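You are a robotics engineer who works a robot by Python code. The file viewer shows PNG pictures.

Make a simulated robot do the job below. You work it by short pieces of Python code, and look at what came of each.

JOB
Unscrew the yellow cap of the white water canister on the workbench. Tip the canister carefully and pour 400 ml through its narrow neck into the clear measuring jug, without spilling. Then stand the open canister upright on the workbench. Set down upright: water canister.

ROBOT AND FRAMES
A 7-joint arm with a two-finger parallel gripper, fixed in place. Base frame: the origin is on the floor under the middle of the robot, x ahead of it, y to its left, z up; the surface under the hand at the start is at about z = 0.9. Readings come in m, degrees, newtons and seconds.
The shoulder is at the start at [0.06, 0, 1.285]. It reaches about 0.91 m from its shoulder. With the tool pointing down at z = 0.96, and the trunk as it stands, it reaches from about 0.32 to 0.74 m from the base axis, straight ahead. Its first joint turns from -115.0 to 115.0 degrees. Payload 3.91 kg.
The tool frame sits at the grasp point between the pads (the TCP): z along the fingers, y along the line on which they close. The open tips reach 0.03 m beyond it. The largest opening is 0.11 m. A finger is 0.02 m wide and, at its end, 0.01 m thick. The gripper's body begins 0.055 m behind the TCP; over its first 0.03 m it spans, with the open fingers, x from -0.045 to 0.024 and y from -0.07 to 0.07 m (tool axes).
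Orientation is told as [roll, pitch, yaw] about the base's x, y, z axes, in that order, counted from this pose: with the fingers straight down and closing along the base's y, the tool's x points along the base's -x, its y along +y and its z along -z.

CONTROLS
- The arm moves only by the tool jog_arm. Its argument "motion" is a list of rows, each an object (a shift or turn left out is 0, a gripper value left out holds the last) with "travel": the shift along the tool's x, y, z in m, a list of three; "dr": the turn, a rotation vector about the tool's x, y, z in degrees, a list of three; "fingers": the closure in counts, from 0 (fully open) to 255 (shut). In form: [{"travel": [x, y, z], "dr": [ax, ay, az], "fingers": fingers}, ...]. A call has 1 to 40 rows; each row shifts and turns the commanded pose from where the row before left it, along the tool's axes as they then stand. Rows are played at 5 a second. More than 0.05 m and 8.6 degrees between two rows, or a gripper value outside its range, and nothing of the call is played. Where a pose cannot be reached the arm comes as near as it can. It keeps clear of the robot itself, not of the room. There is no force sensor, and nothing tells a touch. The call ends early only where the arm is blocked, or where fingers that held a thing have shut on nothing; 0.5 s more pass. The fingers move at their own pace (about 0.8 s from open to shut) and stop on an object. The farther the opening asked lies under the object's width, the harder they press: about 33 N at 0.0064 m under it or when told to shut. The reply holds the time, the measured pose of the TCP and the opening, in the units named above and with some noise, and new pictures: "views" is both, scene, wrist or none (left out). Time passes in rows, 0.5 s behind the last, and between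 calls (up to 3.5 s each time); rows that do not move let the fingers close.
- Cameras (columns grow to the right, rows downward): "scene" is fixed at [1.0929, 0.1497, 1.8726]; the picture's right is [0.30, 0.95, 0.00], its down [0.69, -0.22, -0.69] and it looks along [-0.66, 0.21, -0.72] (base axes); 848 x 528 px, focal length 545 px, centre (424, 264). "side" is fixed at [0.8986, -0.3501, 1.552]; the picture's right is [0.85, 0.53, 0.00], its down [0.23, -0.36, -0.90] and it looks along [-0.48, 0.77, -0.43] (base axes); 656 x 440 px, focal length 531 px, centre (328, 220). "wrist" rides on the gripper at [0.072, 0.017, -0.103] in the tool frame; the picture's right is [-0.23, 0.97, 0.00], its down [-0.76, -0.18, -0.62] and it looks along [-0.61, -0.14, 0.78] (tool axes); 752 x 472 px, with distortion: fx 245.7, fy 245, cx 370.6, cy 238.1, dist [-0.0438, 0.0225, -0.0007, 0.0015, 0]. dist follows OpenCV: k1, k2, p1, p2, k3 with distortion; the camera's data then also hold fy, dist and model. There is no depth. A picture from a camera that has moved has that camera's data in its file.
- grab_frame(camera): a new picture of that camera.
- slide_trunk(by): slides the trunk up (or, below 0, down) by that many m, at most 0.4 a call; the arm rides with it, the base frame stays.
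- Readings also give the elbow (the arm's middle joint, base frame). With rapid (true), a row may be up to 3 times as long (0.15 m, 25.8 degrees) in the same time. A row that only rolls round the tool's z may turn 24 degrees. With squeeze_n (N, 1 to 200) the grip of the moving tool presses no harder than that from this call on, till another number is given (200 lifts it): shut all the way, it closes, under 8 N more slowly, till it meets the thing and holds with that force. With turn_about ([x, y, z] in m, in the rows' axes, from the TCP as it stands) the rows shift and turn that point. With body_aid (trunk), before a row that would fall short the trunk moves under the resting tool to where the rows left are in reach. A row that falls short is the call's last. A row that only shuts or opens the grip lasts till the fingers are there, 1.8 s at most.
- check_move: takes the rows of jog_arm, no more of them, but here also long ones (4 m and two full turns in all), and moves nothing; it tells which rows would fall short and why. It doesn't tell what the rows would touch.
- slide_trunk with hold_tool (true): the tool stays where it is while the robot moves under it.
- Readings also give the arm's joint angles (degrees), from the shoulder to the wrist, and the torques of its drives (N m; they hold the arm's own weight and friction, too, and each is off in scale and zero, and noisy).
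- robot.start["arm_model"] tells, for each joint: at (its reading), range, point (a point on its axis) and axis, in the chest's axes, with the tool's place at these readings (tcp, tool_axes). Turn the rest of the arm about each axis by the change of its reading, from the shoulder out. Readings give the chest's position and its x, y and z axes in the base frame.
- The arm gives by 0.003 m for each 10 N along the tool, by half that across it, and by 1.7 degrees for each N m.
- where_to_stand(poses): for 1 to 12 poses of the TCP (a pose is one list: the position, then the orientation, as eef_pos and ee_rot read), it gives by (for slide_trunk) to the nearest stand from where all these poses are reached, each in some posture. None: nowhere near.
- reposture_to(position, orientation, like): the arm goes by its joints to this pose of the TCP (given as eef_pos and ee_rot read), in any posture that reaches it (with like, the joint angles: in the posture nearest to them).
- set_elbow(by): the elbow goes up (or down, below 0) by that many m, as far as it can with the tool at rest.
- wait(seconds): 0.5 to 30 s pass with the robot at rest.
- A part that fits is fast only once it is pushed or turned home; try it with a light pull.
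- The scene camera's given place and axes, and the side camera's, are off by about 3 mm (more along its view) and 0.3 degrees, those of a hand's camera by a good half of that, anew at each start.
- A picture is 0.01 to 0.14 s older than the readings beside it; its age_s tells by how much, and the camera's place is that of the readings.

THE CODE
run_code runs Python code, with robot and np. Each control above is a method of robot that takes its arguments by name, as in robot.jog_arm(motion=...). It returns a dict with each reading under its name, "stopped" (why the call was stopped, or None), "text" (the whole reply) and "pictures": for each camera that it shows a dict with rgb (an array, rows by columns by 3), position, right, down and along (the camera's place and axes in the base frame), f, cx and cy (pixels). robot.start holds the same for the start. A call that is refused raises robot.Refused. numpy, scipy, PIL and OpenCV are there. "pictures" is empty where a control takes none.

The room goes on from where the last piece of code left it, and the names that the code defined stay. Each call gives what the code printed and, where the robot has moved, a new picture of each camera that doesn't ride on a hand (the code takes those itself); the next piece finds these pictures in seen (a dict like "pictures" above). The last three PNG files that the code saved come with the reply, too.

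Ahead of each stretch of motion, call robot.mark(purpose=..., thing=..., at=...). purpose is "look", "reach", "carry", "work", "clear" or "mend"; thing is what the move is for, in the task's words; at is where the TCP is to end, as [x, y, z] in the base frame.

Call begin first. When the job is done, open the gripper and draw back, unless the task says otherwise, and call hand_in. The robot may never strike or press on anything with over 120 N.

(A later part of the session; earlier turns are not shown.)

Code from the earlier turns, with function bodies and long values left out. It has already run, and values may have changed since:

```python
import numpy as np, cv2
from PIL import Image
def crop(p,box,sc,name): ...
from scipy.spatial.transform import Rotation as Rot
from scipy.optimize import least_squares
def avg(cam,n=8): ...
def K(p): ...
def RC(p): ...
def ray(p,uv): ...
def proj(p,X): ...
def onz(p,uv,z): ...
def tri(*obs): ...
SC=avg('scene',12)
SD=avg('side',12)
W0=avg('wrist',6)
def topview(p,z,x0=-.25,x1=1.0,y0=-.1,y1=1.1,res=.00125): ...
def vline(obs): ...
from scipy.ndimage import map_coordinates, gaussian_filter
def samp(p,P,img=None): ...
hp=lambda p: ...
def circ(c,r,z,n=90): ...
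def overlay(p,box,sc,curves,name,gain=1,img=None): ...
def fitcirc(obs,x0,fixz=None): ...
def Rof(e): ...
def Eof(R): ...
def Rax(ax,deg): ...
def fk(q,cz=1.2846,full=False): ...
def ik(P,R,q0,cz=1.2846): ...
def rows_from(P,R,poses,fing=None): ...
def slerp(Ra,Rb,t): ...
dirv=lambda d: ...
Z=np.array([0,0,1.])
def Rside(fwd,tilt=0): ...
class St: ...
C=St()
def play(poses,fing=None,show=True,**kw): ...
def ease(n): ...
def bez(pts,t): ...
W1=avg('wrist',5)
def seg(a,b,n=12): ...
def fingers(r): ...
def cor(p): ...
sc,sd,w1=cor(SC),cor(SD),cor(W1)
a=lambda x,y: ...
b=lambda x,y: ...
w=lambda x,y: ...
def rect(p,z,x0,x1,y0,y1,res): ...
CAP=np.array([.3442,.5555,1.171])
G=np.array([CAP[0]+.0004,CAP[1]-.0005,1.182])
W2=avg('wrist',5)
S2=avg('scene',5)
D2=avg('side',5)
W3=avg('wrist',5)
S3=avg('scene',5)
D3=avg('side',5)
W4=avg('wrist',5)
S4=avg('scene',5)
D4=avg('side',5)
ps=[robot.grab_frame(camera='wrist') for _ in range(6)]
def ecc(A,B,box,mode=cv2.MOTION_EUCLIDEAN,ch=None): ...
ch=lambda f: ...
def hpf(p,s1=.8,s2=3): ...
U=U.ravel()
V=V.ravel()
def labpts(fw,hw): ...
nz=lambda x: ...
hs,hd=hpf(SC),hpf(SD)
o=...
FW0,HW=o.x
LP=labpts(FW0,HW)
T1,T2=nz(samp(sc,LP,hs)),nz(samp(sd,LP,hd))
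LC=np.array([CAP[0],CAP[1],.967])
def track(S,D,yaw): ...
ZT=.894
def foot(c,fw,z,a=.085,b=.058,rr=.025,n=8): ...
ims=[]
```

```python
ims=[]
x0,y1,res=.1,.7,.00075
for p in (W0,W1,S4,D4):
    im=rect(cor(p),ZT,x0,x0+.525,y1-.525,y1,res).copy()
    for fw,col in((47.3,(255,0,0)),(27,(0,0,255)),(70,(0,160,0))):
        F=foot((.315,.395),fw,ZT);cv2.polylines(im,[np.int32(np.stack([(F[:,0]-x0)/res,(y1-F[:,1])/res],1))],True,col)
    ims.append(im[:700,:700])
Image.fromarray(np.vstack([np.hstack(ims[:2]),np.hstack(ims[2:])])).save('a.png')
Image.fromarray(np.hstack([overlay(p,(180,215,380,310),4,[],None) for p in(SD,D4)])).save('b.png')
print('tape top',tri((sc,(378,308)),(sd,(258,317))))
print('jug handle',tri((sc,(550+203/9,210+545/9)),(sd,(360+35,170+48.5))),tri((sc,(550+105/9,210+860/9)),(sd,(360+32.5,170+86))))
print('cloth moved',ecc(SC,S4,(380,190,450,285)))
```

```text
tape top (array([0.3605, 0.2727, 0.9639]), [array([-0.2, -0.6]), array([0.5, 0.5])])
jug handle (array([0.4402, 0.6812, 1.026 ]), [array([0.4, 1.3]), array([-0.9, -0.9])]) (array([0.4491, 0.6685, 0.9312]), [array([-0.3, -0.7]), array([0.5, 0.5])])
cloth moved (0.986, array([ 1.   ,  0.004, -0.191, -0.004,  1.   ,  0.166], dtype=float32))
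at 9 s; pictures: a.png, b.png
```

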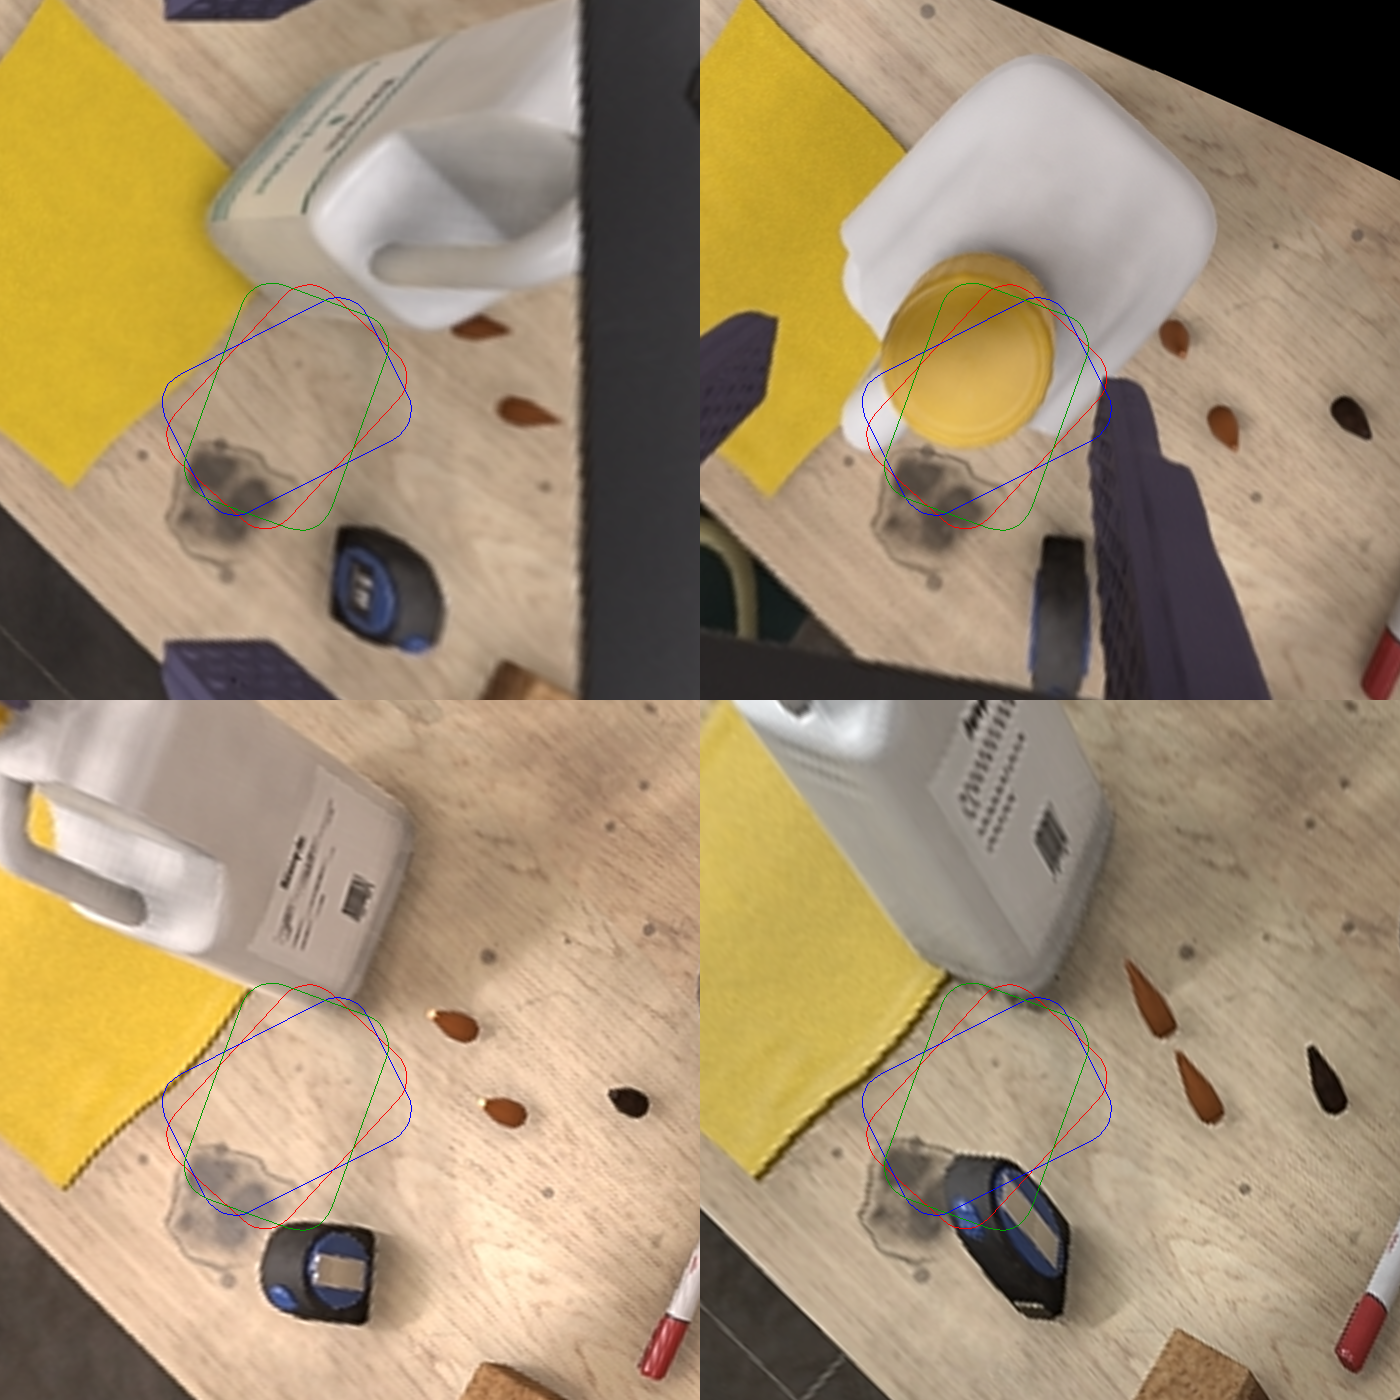

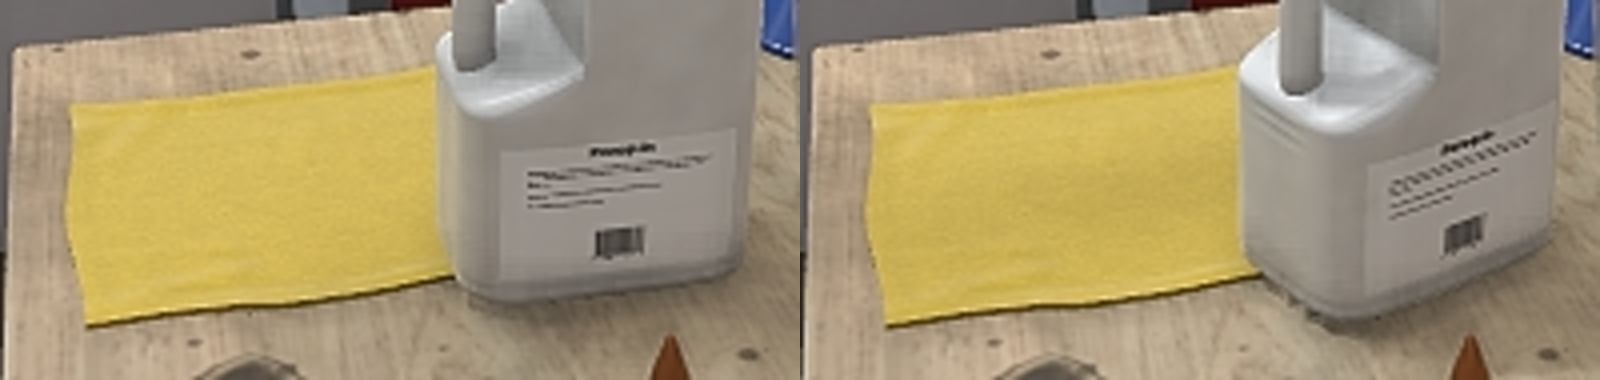

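```python
def Rcan(fw,tf,ts): # columns: forward,left,up ; tf forward lean, ts lean to the right
    return Rax(Z,fw)@Rax([0,1,0],tf)@Rax([1,0,0],ts)
U,V=np.meshgrid(np.arange(-.07,.066,.001),np.arange(-.262,-.165,.001));sh=U.shape;U=U.ravel();V=V.ravel()
def lab2(fw,ts,hw,tf=1.8,c=CAP): return c+np.stack([U,-hw+0*U,V],1)@Rcan(fw,tf,ts).T
CAPf=np.array([.3459,.5538,1.1732])
outs=[]
for S,D,fw,dc in((SC,SD,47,[0,0,0]),(S3,D3,62,[0,-.001,0]),(S4,D4,70,[.002,.0005,0])):
    a_,b_=hpf(S,.7,2),hpf(D,.7,2);S,D=cor(S),cor(D);c=CAPf+dc
    f=lambda x:nz(samp(S,lab2(x[0],x[1],x[2]/1000,c=c)+Z*x[3]/1000,a_))-nz(samp(D,lab2(x[0],x[1],x[2]/1000,c=c),b_))
    f2=lambda x:nz(samp(S,lab2(x[0],x[1],x[2]/1000,c=c)+Z*x[3]/1000,a_))-nz(samp(D,lab2(x[0],x[1],x[2]/1000,c=c),b_))
    o=least_squares(f,np.array([fw,0,57.,0]),jac=lambda x:np.stack([(f(x+d)-f(x-d))/.4 for d in np.eye(4)*.2],1));print(o.x,o.cost/len(U))
    UU,VV=np.meshgrid(np.arange(-.11,.11,.0004),np.arange(.01,-.3,-.0004))
    P=c+np.stack([UU.ravel(),-o.x[2]/1000+0*UU.ravel(),VV.ravel()],1)@Rcan(o.x[0],1.8,o.x[1]).T
    for p in(S,D):
        uv=(proj(p,P)-.5).astype(np.float32).reshape(UU.shape+(2,));im=cv2.remap(p['rgb'],uv[...,0],uv[...,1],cv2.INTER_CUBIC)
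        im=np.clip((im.astype(float)-140)*2+140,0,255).astype(np.uint8);im[::25,::3]=(255,0,0);im[::3,::25]=(255,0,0);outs.append(im)
Image.fromarray(np.hstack(outs[:2])).save('a.png');Image.fromarray(np.hstack(outs[4:])).save('b.png')
```

```text
[47.4755  0.1079 54.415  -1.4591] 0.14150141
[61.5401  0.6505 53.8721 -1.2248] 0.1461323
[70.8275  0.4623 55.7846 -0.8297] 0.12584409
at 9 s; pictures: a.png, b.png
```

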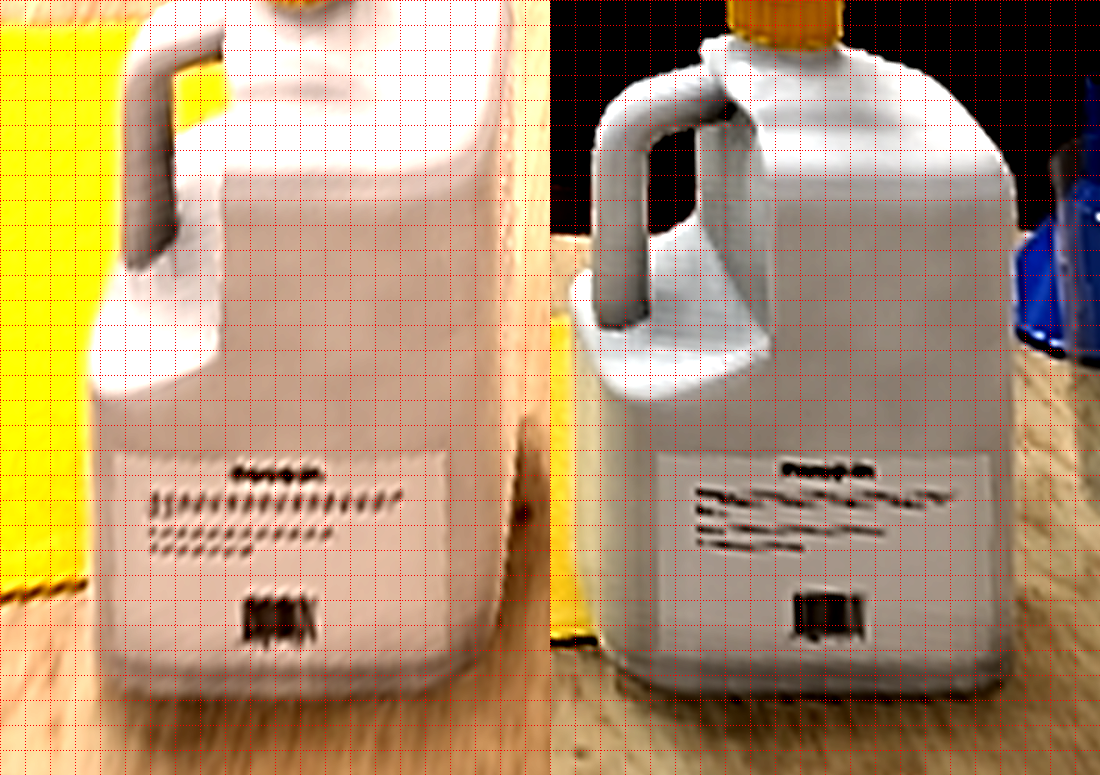

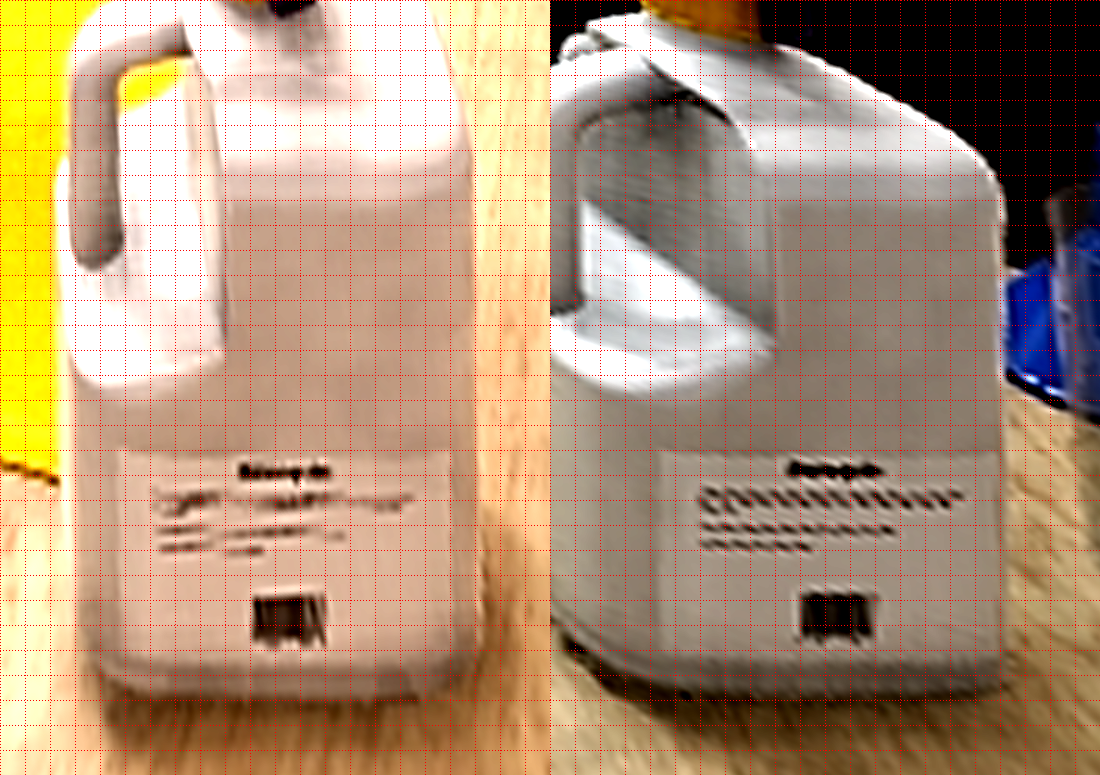

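```python
Rrel=Rof([0,0,-110]).T@Rcan(47.4,1.8,.1)
RN=Rcan(40,0,0)@Rrel.T;print(Eof(RN))
N=np.array([.326,.395,1.1795])
robot.mark(purpose='mend',thing='white water canister',at=N.tolist())
P,R=C.P.copy(),C.R.copy()
P1=G+[.001,.001,.004];R1=Rof([0,0,-87])
poses=[((P+P1)/2,slerp(P is None or R,R1,.5)),(P1,R1)]
for t in ease(13):
    poses.append((bez([P1,P1+Z*.08,[.315,.47,1.25],N+Z*.06,N+Z*.018],t),slerp(R1,RN,np.clip((t-.1)/.8,0,1))))
r=play(poses)
W5=avg('wrist',5);S5=avg('scene',5);D5=avg('side',5);r5=r
print(ecc(W2,W5,(280,10,480,150),ch=ch))
```

```text
[   0.7843    1.6233 -117.3873]
t: 13.3
eef_pos: [0.3258, 0.3965, 1.1969]
ee_rot: [0.7, 1.5, -117.6]
width: 0.0465
joint angles: [-72.0, 31.8, -21.5, 106.0, 15.6, 43.5, 159.8]
joint torques: [-0.33, -14.94, -2.41, -12.02, -0.14, -0.1, -0.03]
elbow: [0.147, 0.2183, 1.5964]
joints allow a turn about the tool's z of: [50.0, -360.0]
trunk travel left (down, up): [-0.87, 0.12]
chest position: [0.0005, 0.0005, 1.2847]
chest axes: [[1.0, 0.0002, -0.0006], [-0.0002, 1.0, -0.0008], [0.0006, 0.0008, 1.0]]
cmd [0.326  0.395  1.1975] [   0.8    1.6 -117.4] err mm [-0.2  1.5 -0.6] [ 0.1 -0.1  0.2]
(0.994, array([ 1.   , -0.019,  3.511,  0.019,  1.   , -3.162], dtype=float32))
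at 13 s; pictures: scene, side
```

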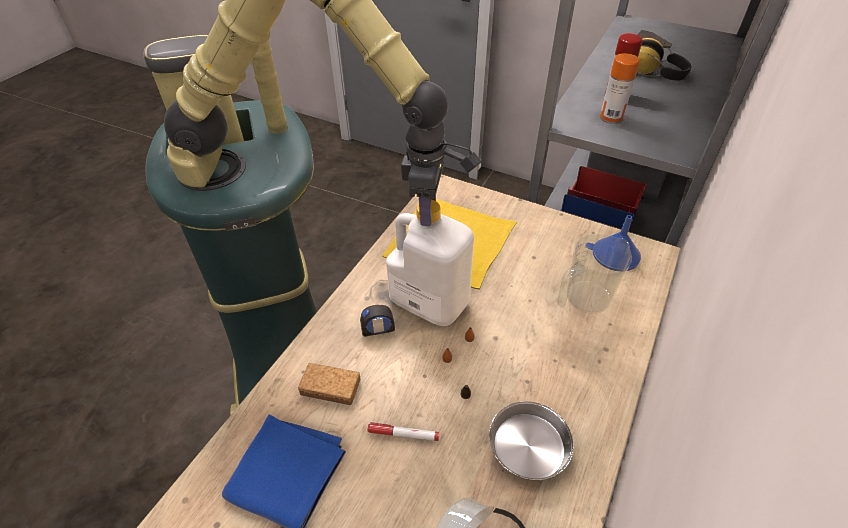

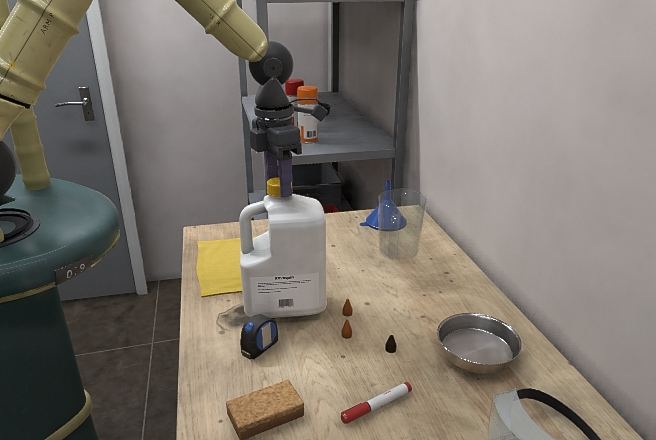

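```python
# label template in canister frame, from the first pictures
UL,VL=np.meshgrid(np.arange(-.072,.068,.001),np.arange(-.262,-.165,.001))
LPc=np.stack([UL.ravel(),-.0555+0*UL.ravel(),VL.ravel()],1)
LP0=CAPf+LPc@Rcan(47.4,1.8,.1).T
T1,T2=nz(samp(sc,LP0,hs)),nz(samp(sd,LP0,hd))
def track2(S,D,c,fw):
    a_,b_=hpf(S),hpf(D);S,D=cor(S),cor(D)
    def f(x):
        P=c+x[:3]/1000+LPc@Rcan(*x[3:]).T
        return np.r_[nz(samp(S,P,a_))-T1,nz(samp(D,P,b_))-T2]
    def jac(x): return np.stack([(f(x+d)-f(x-d))/.4 for d in np.eye(6)*.2],1)
    o=least_squares(f,np.array([0,0,0,fw,0,0],float),jac=jac);return o.x.round(2),round(o.cost/len(LPc),3)
caprel=Rof([-.2,-.2,-110.2]).T@(CAPf-[.3434,.5559,1.1815])
c5=np.array(r5['eef_pos'])+Rof(r5['ee_rot'])@caprel
print(c5,track2(S5,D5,c5,40))
cv=[foot(c5,40,c5[2]-.273),foot(c5,40,c5[2]-.07),circ(c5,.024,c5[2],20),seg(c5+.055*dirv(-50),c5+.055*dirv(-50)-Z*.28,40),seg(c5-.073*dirv(40),c5-.073*dirv(40)-Z*.15,30)]
overlay(cor(D5),(215,165,345,335),6,cv,'a.png');overlay(cor(S5),(370,190,490,335),7,cv,'b.png')
```

```text
[0.3282 0.3943 1.1886] (array([ 2.86, -3.12,  1.06, 39.67, -0.27,  0.22]), np.float32(0.291))
at 13 s; pictures: a.png, b.png
```

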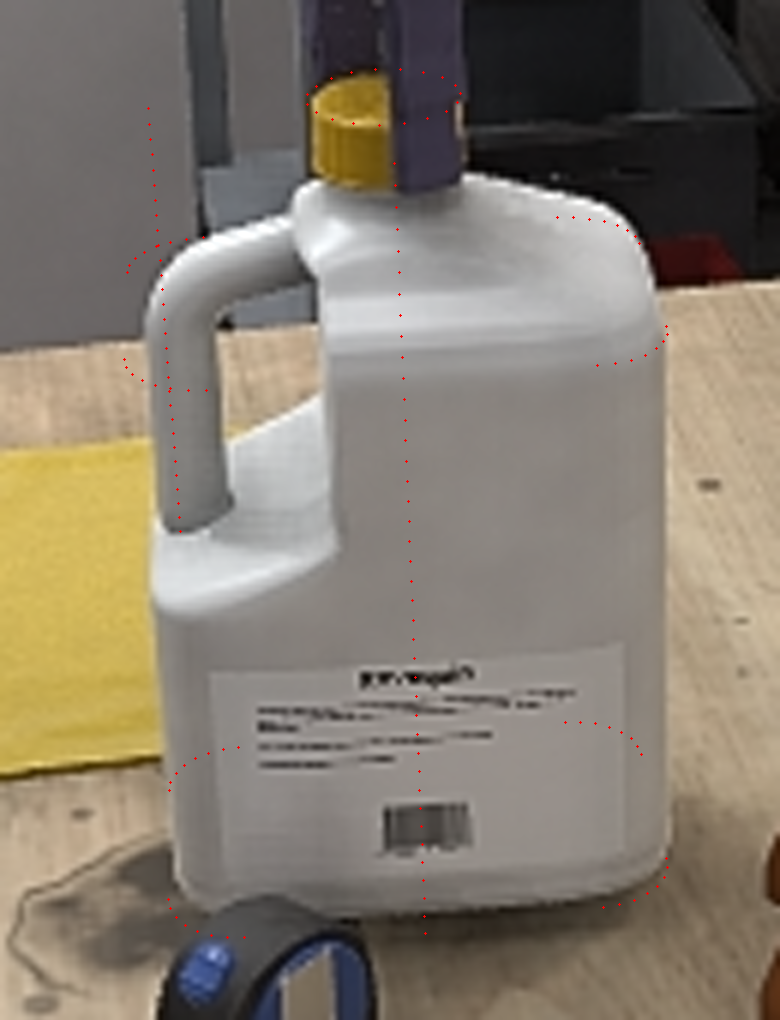

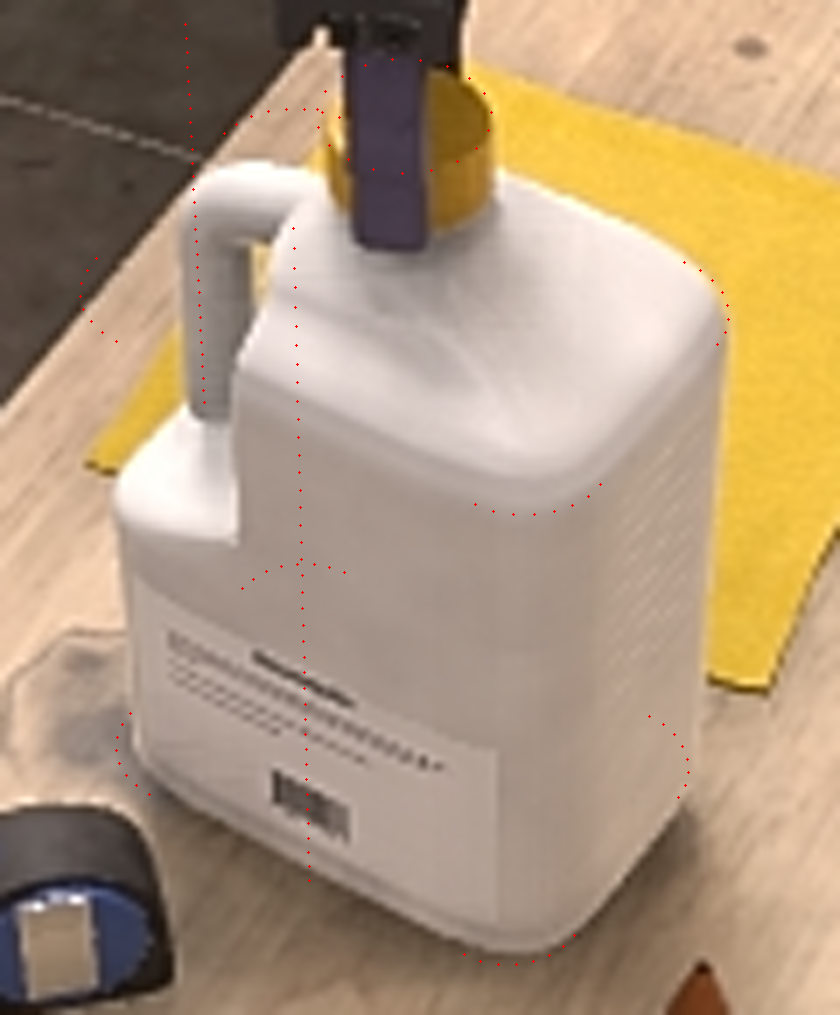

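```python
rad=dirv(56);tan=np.cross(rad,Z)
P=C.P.copy()
def pressed(d,yaw=0): return (N-Z*d+rad*d*.05,Rax(tan,-d*70)@Rax(Z,yaw)@RN)
poses=[(N+Z*h,RN) for h in(.012,.005,0)]+[pressed(d) for d in(.004,.008,.012)]
r=play(poses)
W6=avg('wrist',5);S6=avg('scene',5);D6=avg('side',5);r6=r
print(ecc(W2,W6,(280,10,480,150),ch=ch))
c6=np.array(r['eef_pos'])+Rof(r['ee_rot'])@caprel
print(c6,track2(S6,D6,c6+[.003,-.003,0],40))
```

```text
t: 14.9
eef_pos: [0.3284, 0.3957, 1.1808]
ee_rot: [0.3, 1.3, -117.5]
width: 0.0465
joint angles: [-70.9, 33.7, -20.6, 106.1, 16.8, 41.8, 158.7]
joint torques: [-1.95, -4.66, 0.47, 0.59, 0.02, 0.81, 0.04]
elbow: [0.1525, 0.2274, 1.5897]
joints allow a turn about the tool's z of: [50.0, -360.0]
trunk travel left (down, up): [-0.87, 0.12]
chest position: [0.0003, -0.0011, 1.2853]
chest axes: [[1.0, 0.0002, -0.0002], [-0.0002, 1.0, 0.0009], [0.0002, -0.0009, 1.0]]
cmd [0.3263 0.3955 1.1675] [   0.7    0.8 -117.4] err mm [ 2.1  0.2 13.3] [0.4 0.5 0.1]
(0.994, array([ 1.   , -0.021,  3.557,  0.021,  1.   , -2.581], dtype=float32))
[0.3308 0.3935 1.1725] (array([-0.93,  0.85,  0.75, 38.05, -0.22,  0.39]), np.float32(0.356))
at 15 s; pictures: scene, side
```

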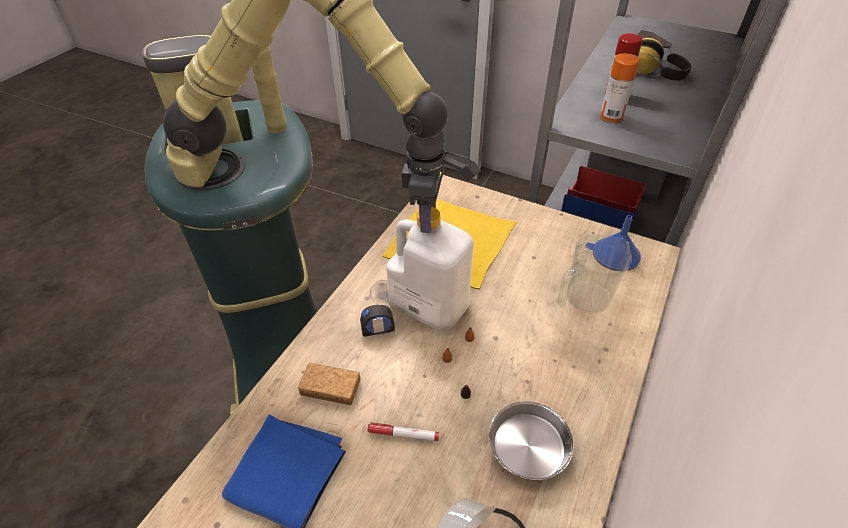

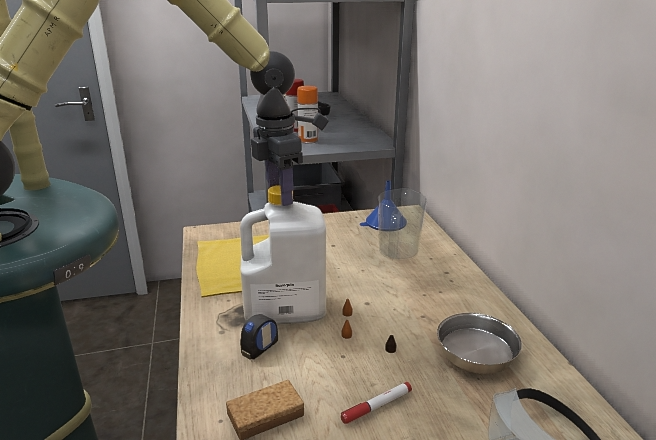

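```python
N=N+[.0027,-.0013,0];RN=Rof([.35,1.62,-117.4])
robot.mark(purpose='work',thing='yellow cap',at=N.tolist())
poses=[pressed(.014),pressed(.014,1)]+[pressed(.014,y) for y in(4,8,12)]
r=play(poses)
W7=avg('wrist',5);S7=avg('scene',5);D7=avg('side',5);r7=r
Image.fromarray(np.hstack([overlay(p,(240,0,500,300),3,[],None) for p in(W6,W7)])).save('a.png')
```

```text
t: 16.3
eef_pos: [0.3289, 0.3956, 1.1809]
ee_rot: [0.1, 1.2, -106.3]
width: 0.0462
joint angles: [-68.3, 33.5, -17.4, 105.8, 14.7, 41.7, 149.2]
joint torques: [0.28, -3.51, -0.37, -0.41, -0.58, -0.07, -0.6]
elbow: [0.1613, 0.2251, 1.5894]
joints allow a turn about the tool's z of: [70.0, -360.0]
trunk travel left (down, up): [-0.87, 0.12]
chest position: [-0.0004, -0.0013, 1.2854]
chest axes: [[1.0, 0.0002, 0.0011], [-0.0002, 1.0, 0.001], [-0.0011, -0.001, 1.0]]
cmd [0.3291 0.3943 1.1655] [   0.     0.7 -105.4] err mm [-0.2  1.3 15.4] [-0.1  0.5  0.9]
at 16 s; pictures: scene, side, a.png
```

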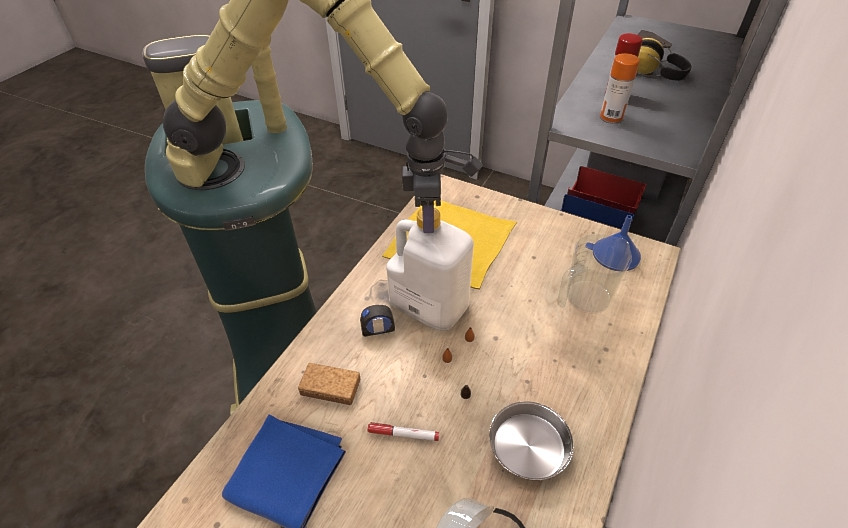

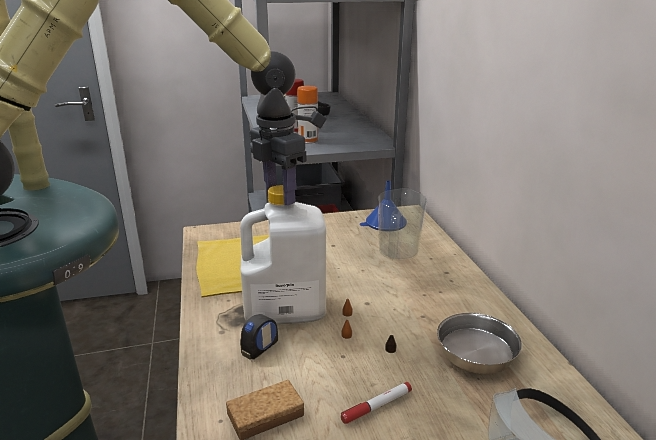

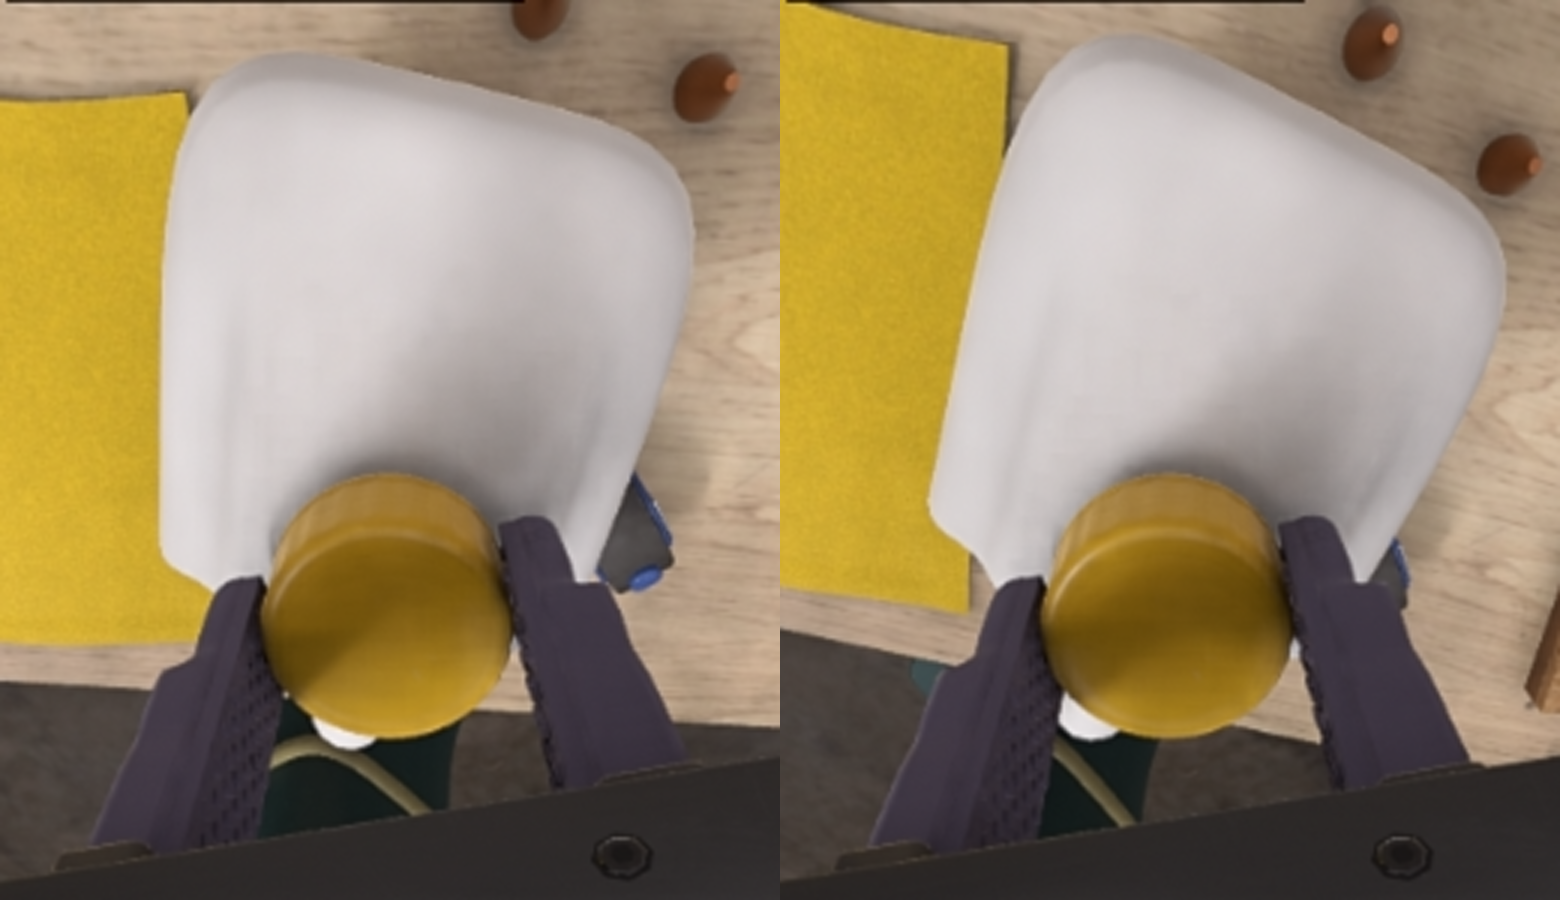

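```python
poses=[pressed(.014,y) for y in(18,28,40,54,66,75)]
r=play(poses)
W8=avg('wrist',5);r8=r
Image.fromarray(np.hstack([overlay(p,(300,140,440,260),6,[],None) for p in(W7,W8)])).save('a.png')
```

```text
t: 17.8
eef_pos: [0.3299, 0.3953, 1.1815]
ee_rot: [0.4, 1.4, -42.8]
width: 0.0462
joint angles: [-55.0, 32.6, 0.2, 105.2, 1.8, 41.7, 96.5]
joint torques: [-0.61, -2.83, 0.4, 0.63, 0.04, 0.94, -0.18]
elbow: [0.197, 0.1984, 1.5934]
joints allow a turn about the tool's z of: [130.0, -330.0]
trunk travel left (down, up): [-0.87, 0.12]
chest position: [-0.0002, -0.0012, 1.2833]
chest axes: [[1.0, 0.0002, 0.0004], [-0.0002, 1.0, 0.0009], [-0.0004, -0.0009, 1.0]]
cmd [0.3291 0.3943 1.1655] [ -0.6   1.5 -42.4] err mm [ 0.8  1.  16. ] [-1.  -0.1  0.4]
at 18 s; pictures: scene, side, a.png
```

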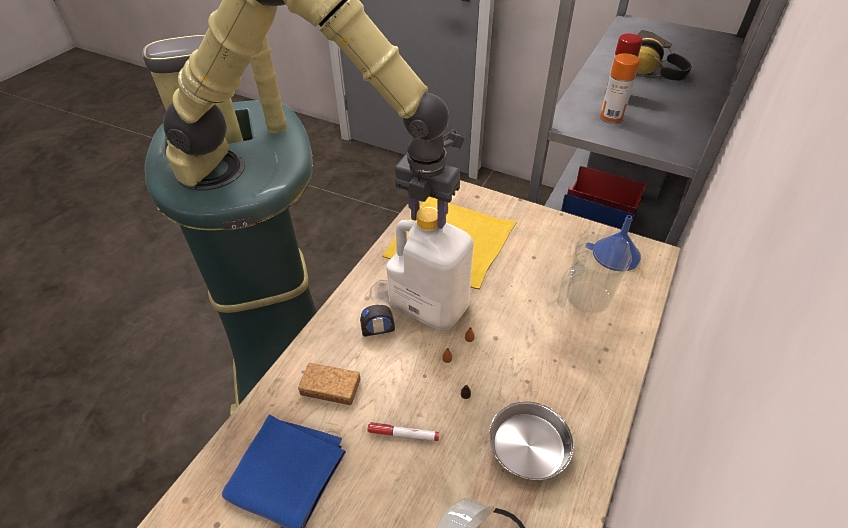

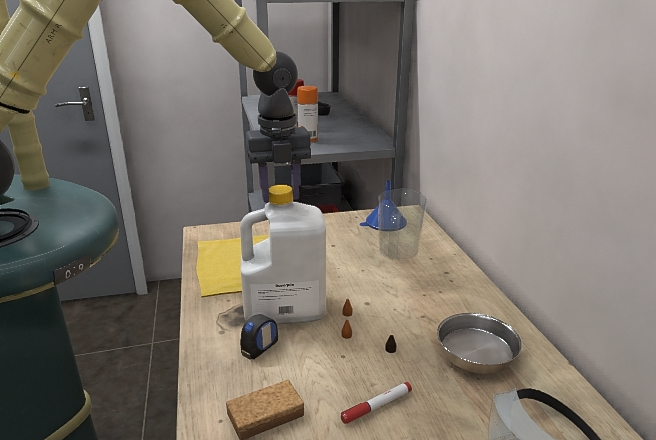

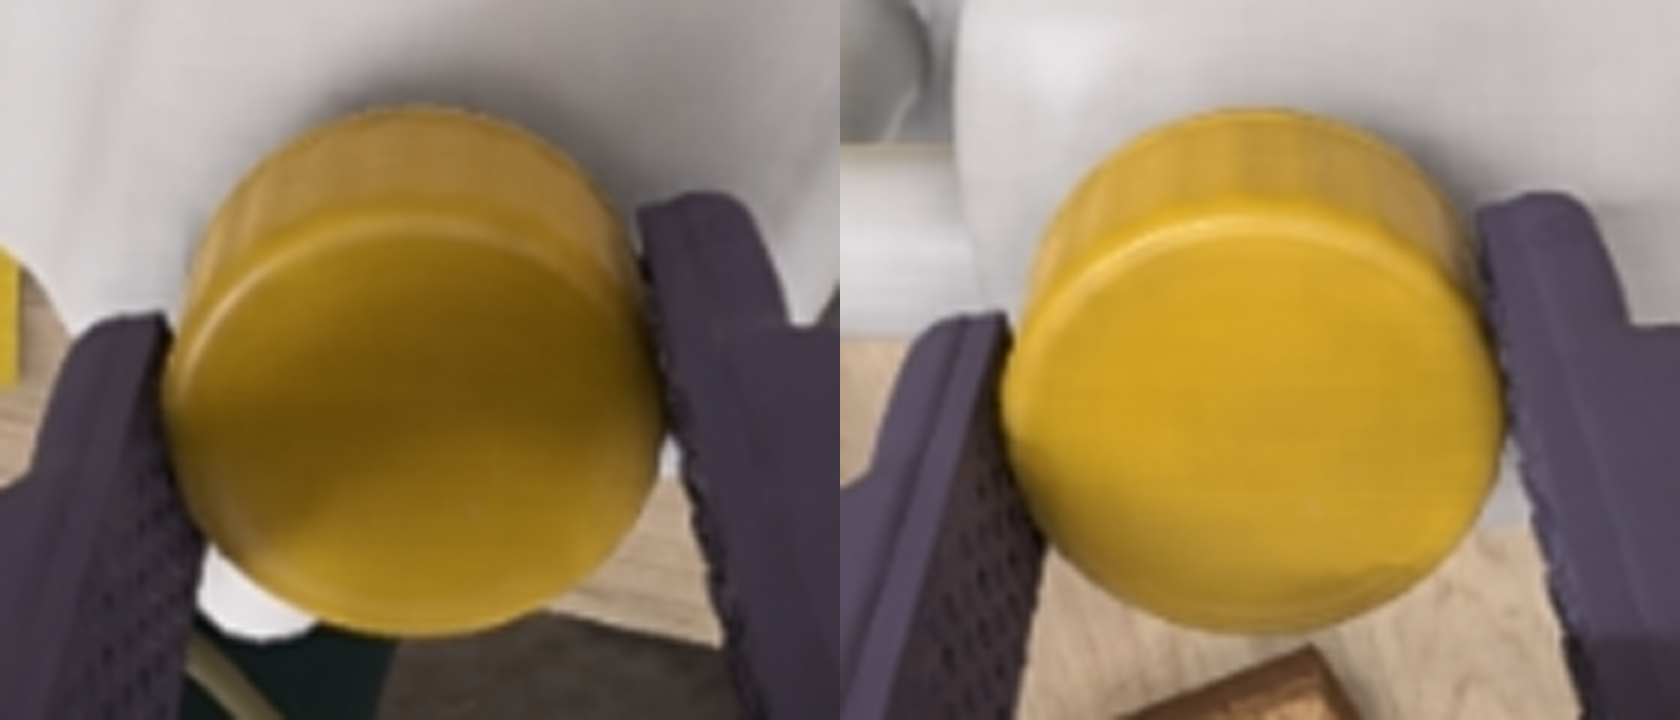

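```python
N=np.array([.3293,.3945,1.181])
ys=75+300*ease(18)
poses=[]
for y in ys:
    d=np.interp(y,[75,160,375],[.015,.003,.001]);p,R=pressed(d,y);poses.append((p+Z*.0035*y/360,R))
rows=rows_from(C.P,C.R,poses);print(np.round([r_['dr'] for r_ in rows],1)[:,2])
print(robot.check_move(motion=rows)['text'])
try: r=play(poses)
except robot.Refused as e: print('refused',e)
```

```text
[ -3.4  -8.1 -12.9 -17.7 -21.6 -21.6 -21.6 -21.6 -21.6 -21.6 -21.6 -21.6 -21.6 -21.6 -17.7 -12.9  -8.1  -3.4]
every row is in reach
refused row 3 steps farther than a row can; nothing moved
at 18 s; pictures: scene, side
```

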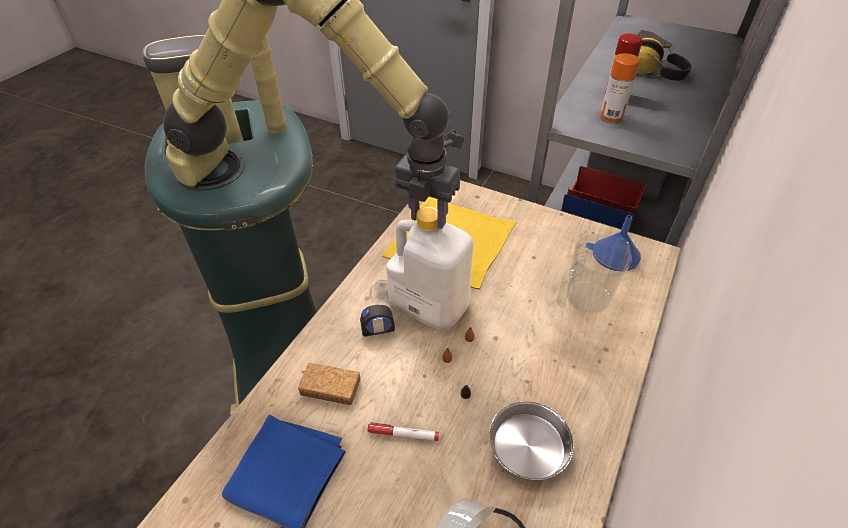

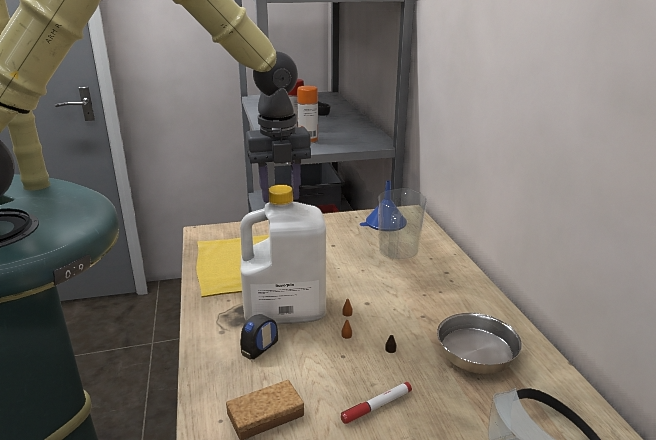

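```python
ys=[79,86,94,102,110]+list(110+np.cumsum([13,18]+[21]*9+[18,14,9,4]))
def mk(follow):
    poses=[]
    for y in ys:
        d=np.interp(y,[75,110],[.015,.002 if follow else 0]);p,R=pressed(d,y);poses.append((p+Z*.0035*(y if follow else min(y,110))/360,R))
    return poses
try: r=play(mk(True))
except robot.Refused as e:
    print('refused',e); r=play(mk(False))
print(ys[-1])
W9=avg('wrist',5);S9=avg('scene',5);D9=avg('side',5);r9=r
Image.fromarray(np.hstack([overlay(p,(245,160,320,230),10,[],None) for p in(D7,D9)])).save('a.png')
overlay(W9,(0,0,752,472),2,[],'b.png');
```

```text
t: 22.2
eef_pos: [0.3289, 0.3948, 1.186]
ee_rot: [0.2, 1.7, -102.2]
width: 0.0462
joint angles: [-11.3, 54.7, 71.9, 106.3, -59.2, 64.7, -152.5]
joint torques: [0.4, -11.4, 4.8, -5.25, -0.02, 0.09, 0.01]
elbow: [0.3703, 0.0978, 1.5001]
joints allow a turn about the tool's z of: [360.0, -30.0]
trunk travel left (down, up): [-0.87, 0.12]
chest position: [-0.0003, -0.0001, 1.2842]
chest axes: [[1.0, 0.0002, -0.0003], [-0.0002, 1.0, -0.0001], [0.0003, 0.0001, 1.0]]
cmd [0.3294 0.3946 1.1826] [   0.3    1.5 -102.4] err mm [-0.5  0.2  3.4] [ 0.1  0.2 -0.2]
375
at 22 s; pictures: scene, side, a.png, b.png
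```

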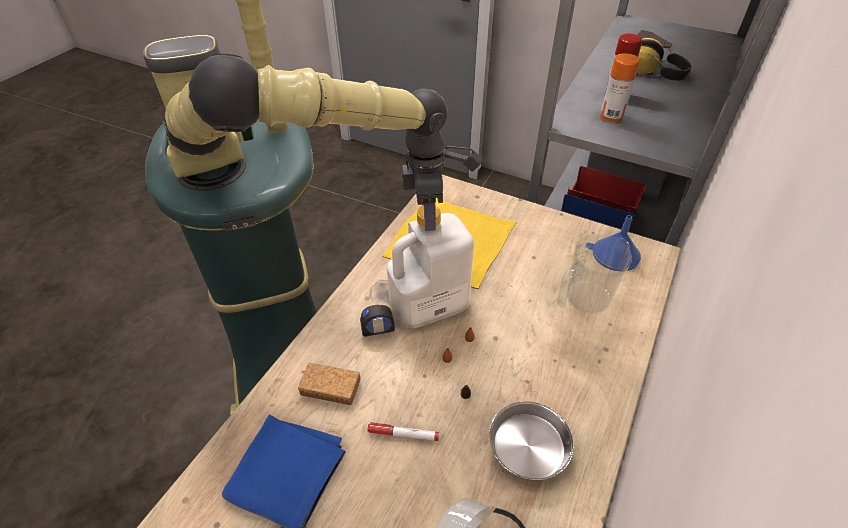

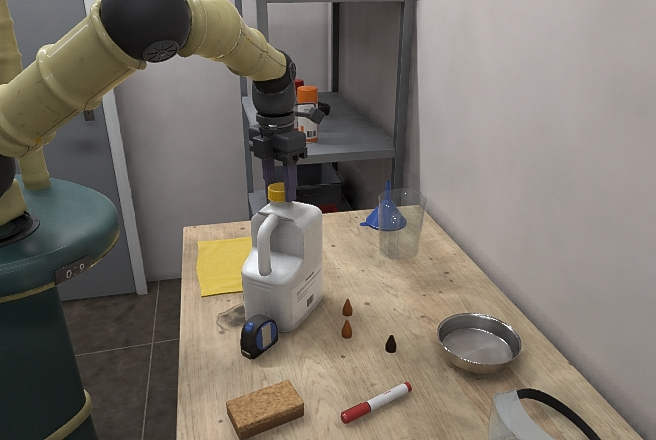

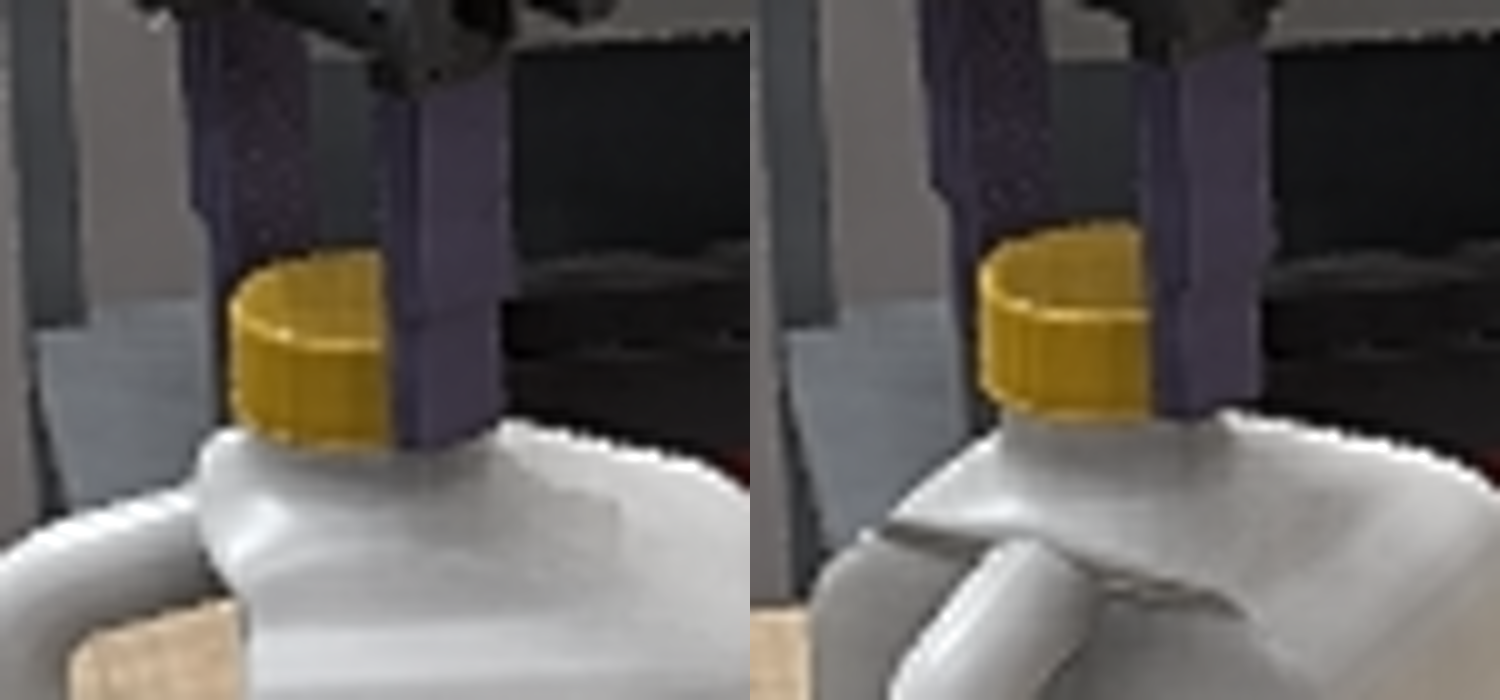

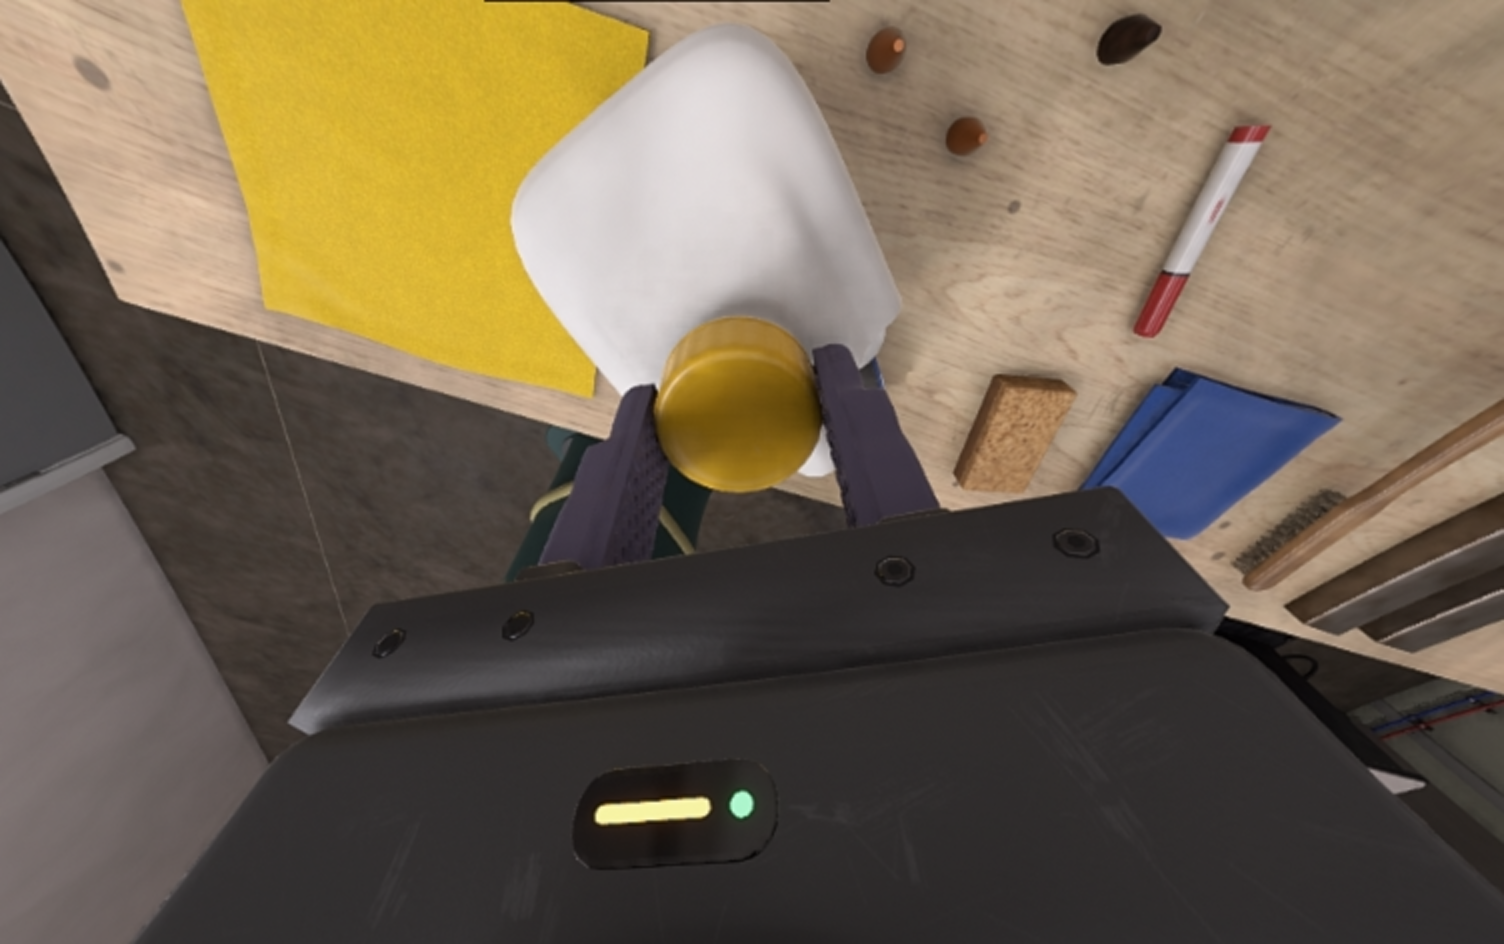

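```python
for fw in (82,86,90): print(track2(S9,D9,c6+[.003,-.003,0],fw))
print('tape',ecc(SC,S9,(355,300,392,340)),'cloth',ecc(S7,S9,(474,205,525,295)))
Image.fromarray(np.hstack([overlay(p,(215,165,345,365),5,[],None) for p in(D7,D9)])).save('a.png')
Image.fromarray(np.hstack([overlay(p,(350,190,490,345),5,[],None) for p in(S7,S9)])).save('b.png')
Image.fromarray(np.hstack([rect(cor(p),1.105,.22,.44,.30,.52,.0003) for p in(W7,W9)])).save('c.png')
```

```text
(array([-1.5 ,  6.45, -1.78, 95.47, -0.28, -0.23]), np.float32(0.263))
(array([-1.5 ,  6.45, -1.78, 95.47, -0.28, -0.23]), np.float32(0.263))
(array([-1.5 ,  6.45, -1.78, 95.47, -0.28, -0.23]), np.float32(0.263))
tape (0.993, array([ 1.   ,  0.007, -0.098, -0.007,  1.   ,  0.177], dtype=float32)) cloth (0.964, array([ 1.   , -0.005,  0.201,  0.005,  1.   , -0.152], dtype=float32))
at 22 s; pictures: a.png, b.png, c.png
```

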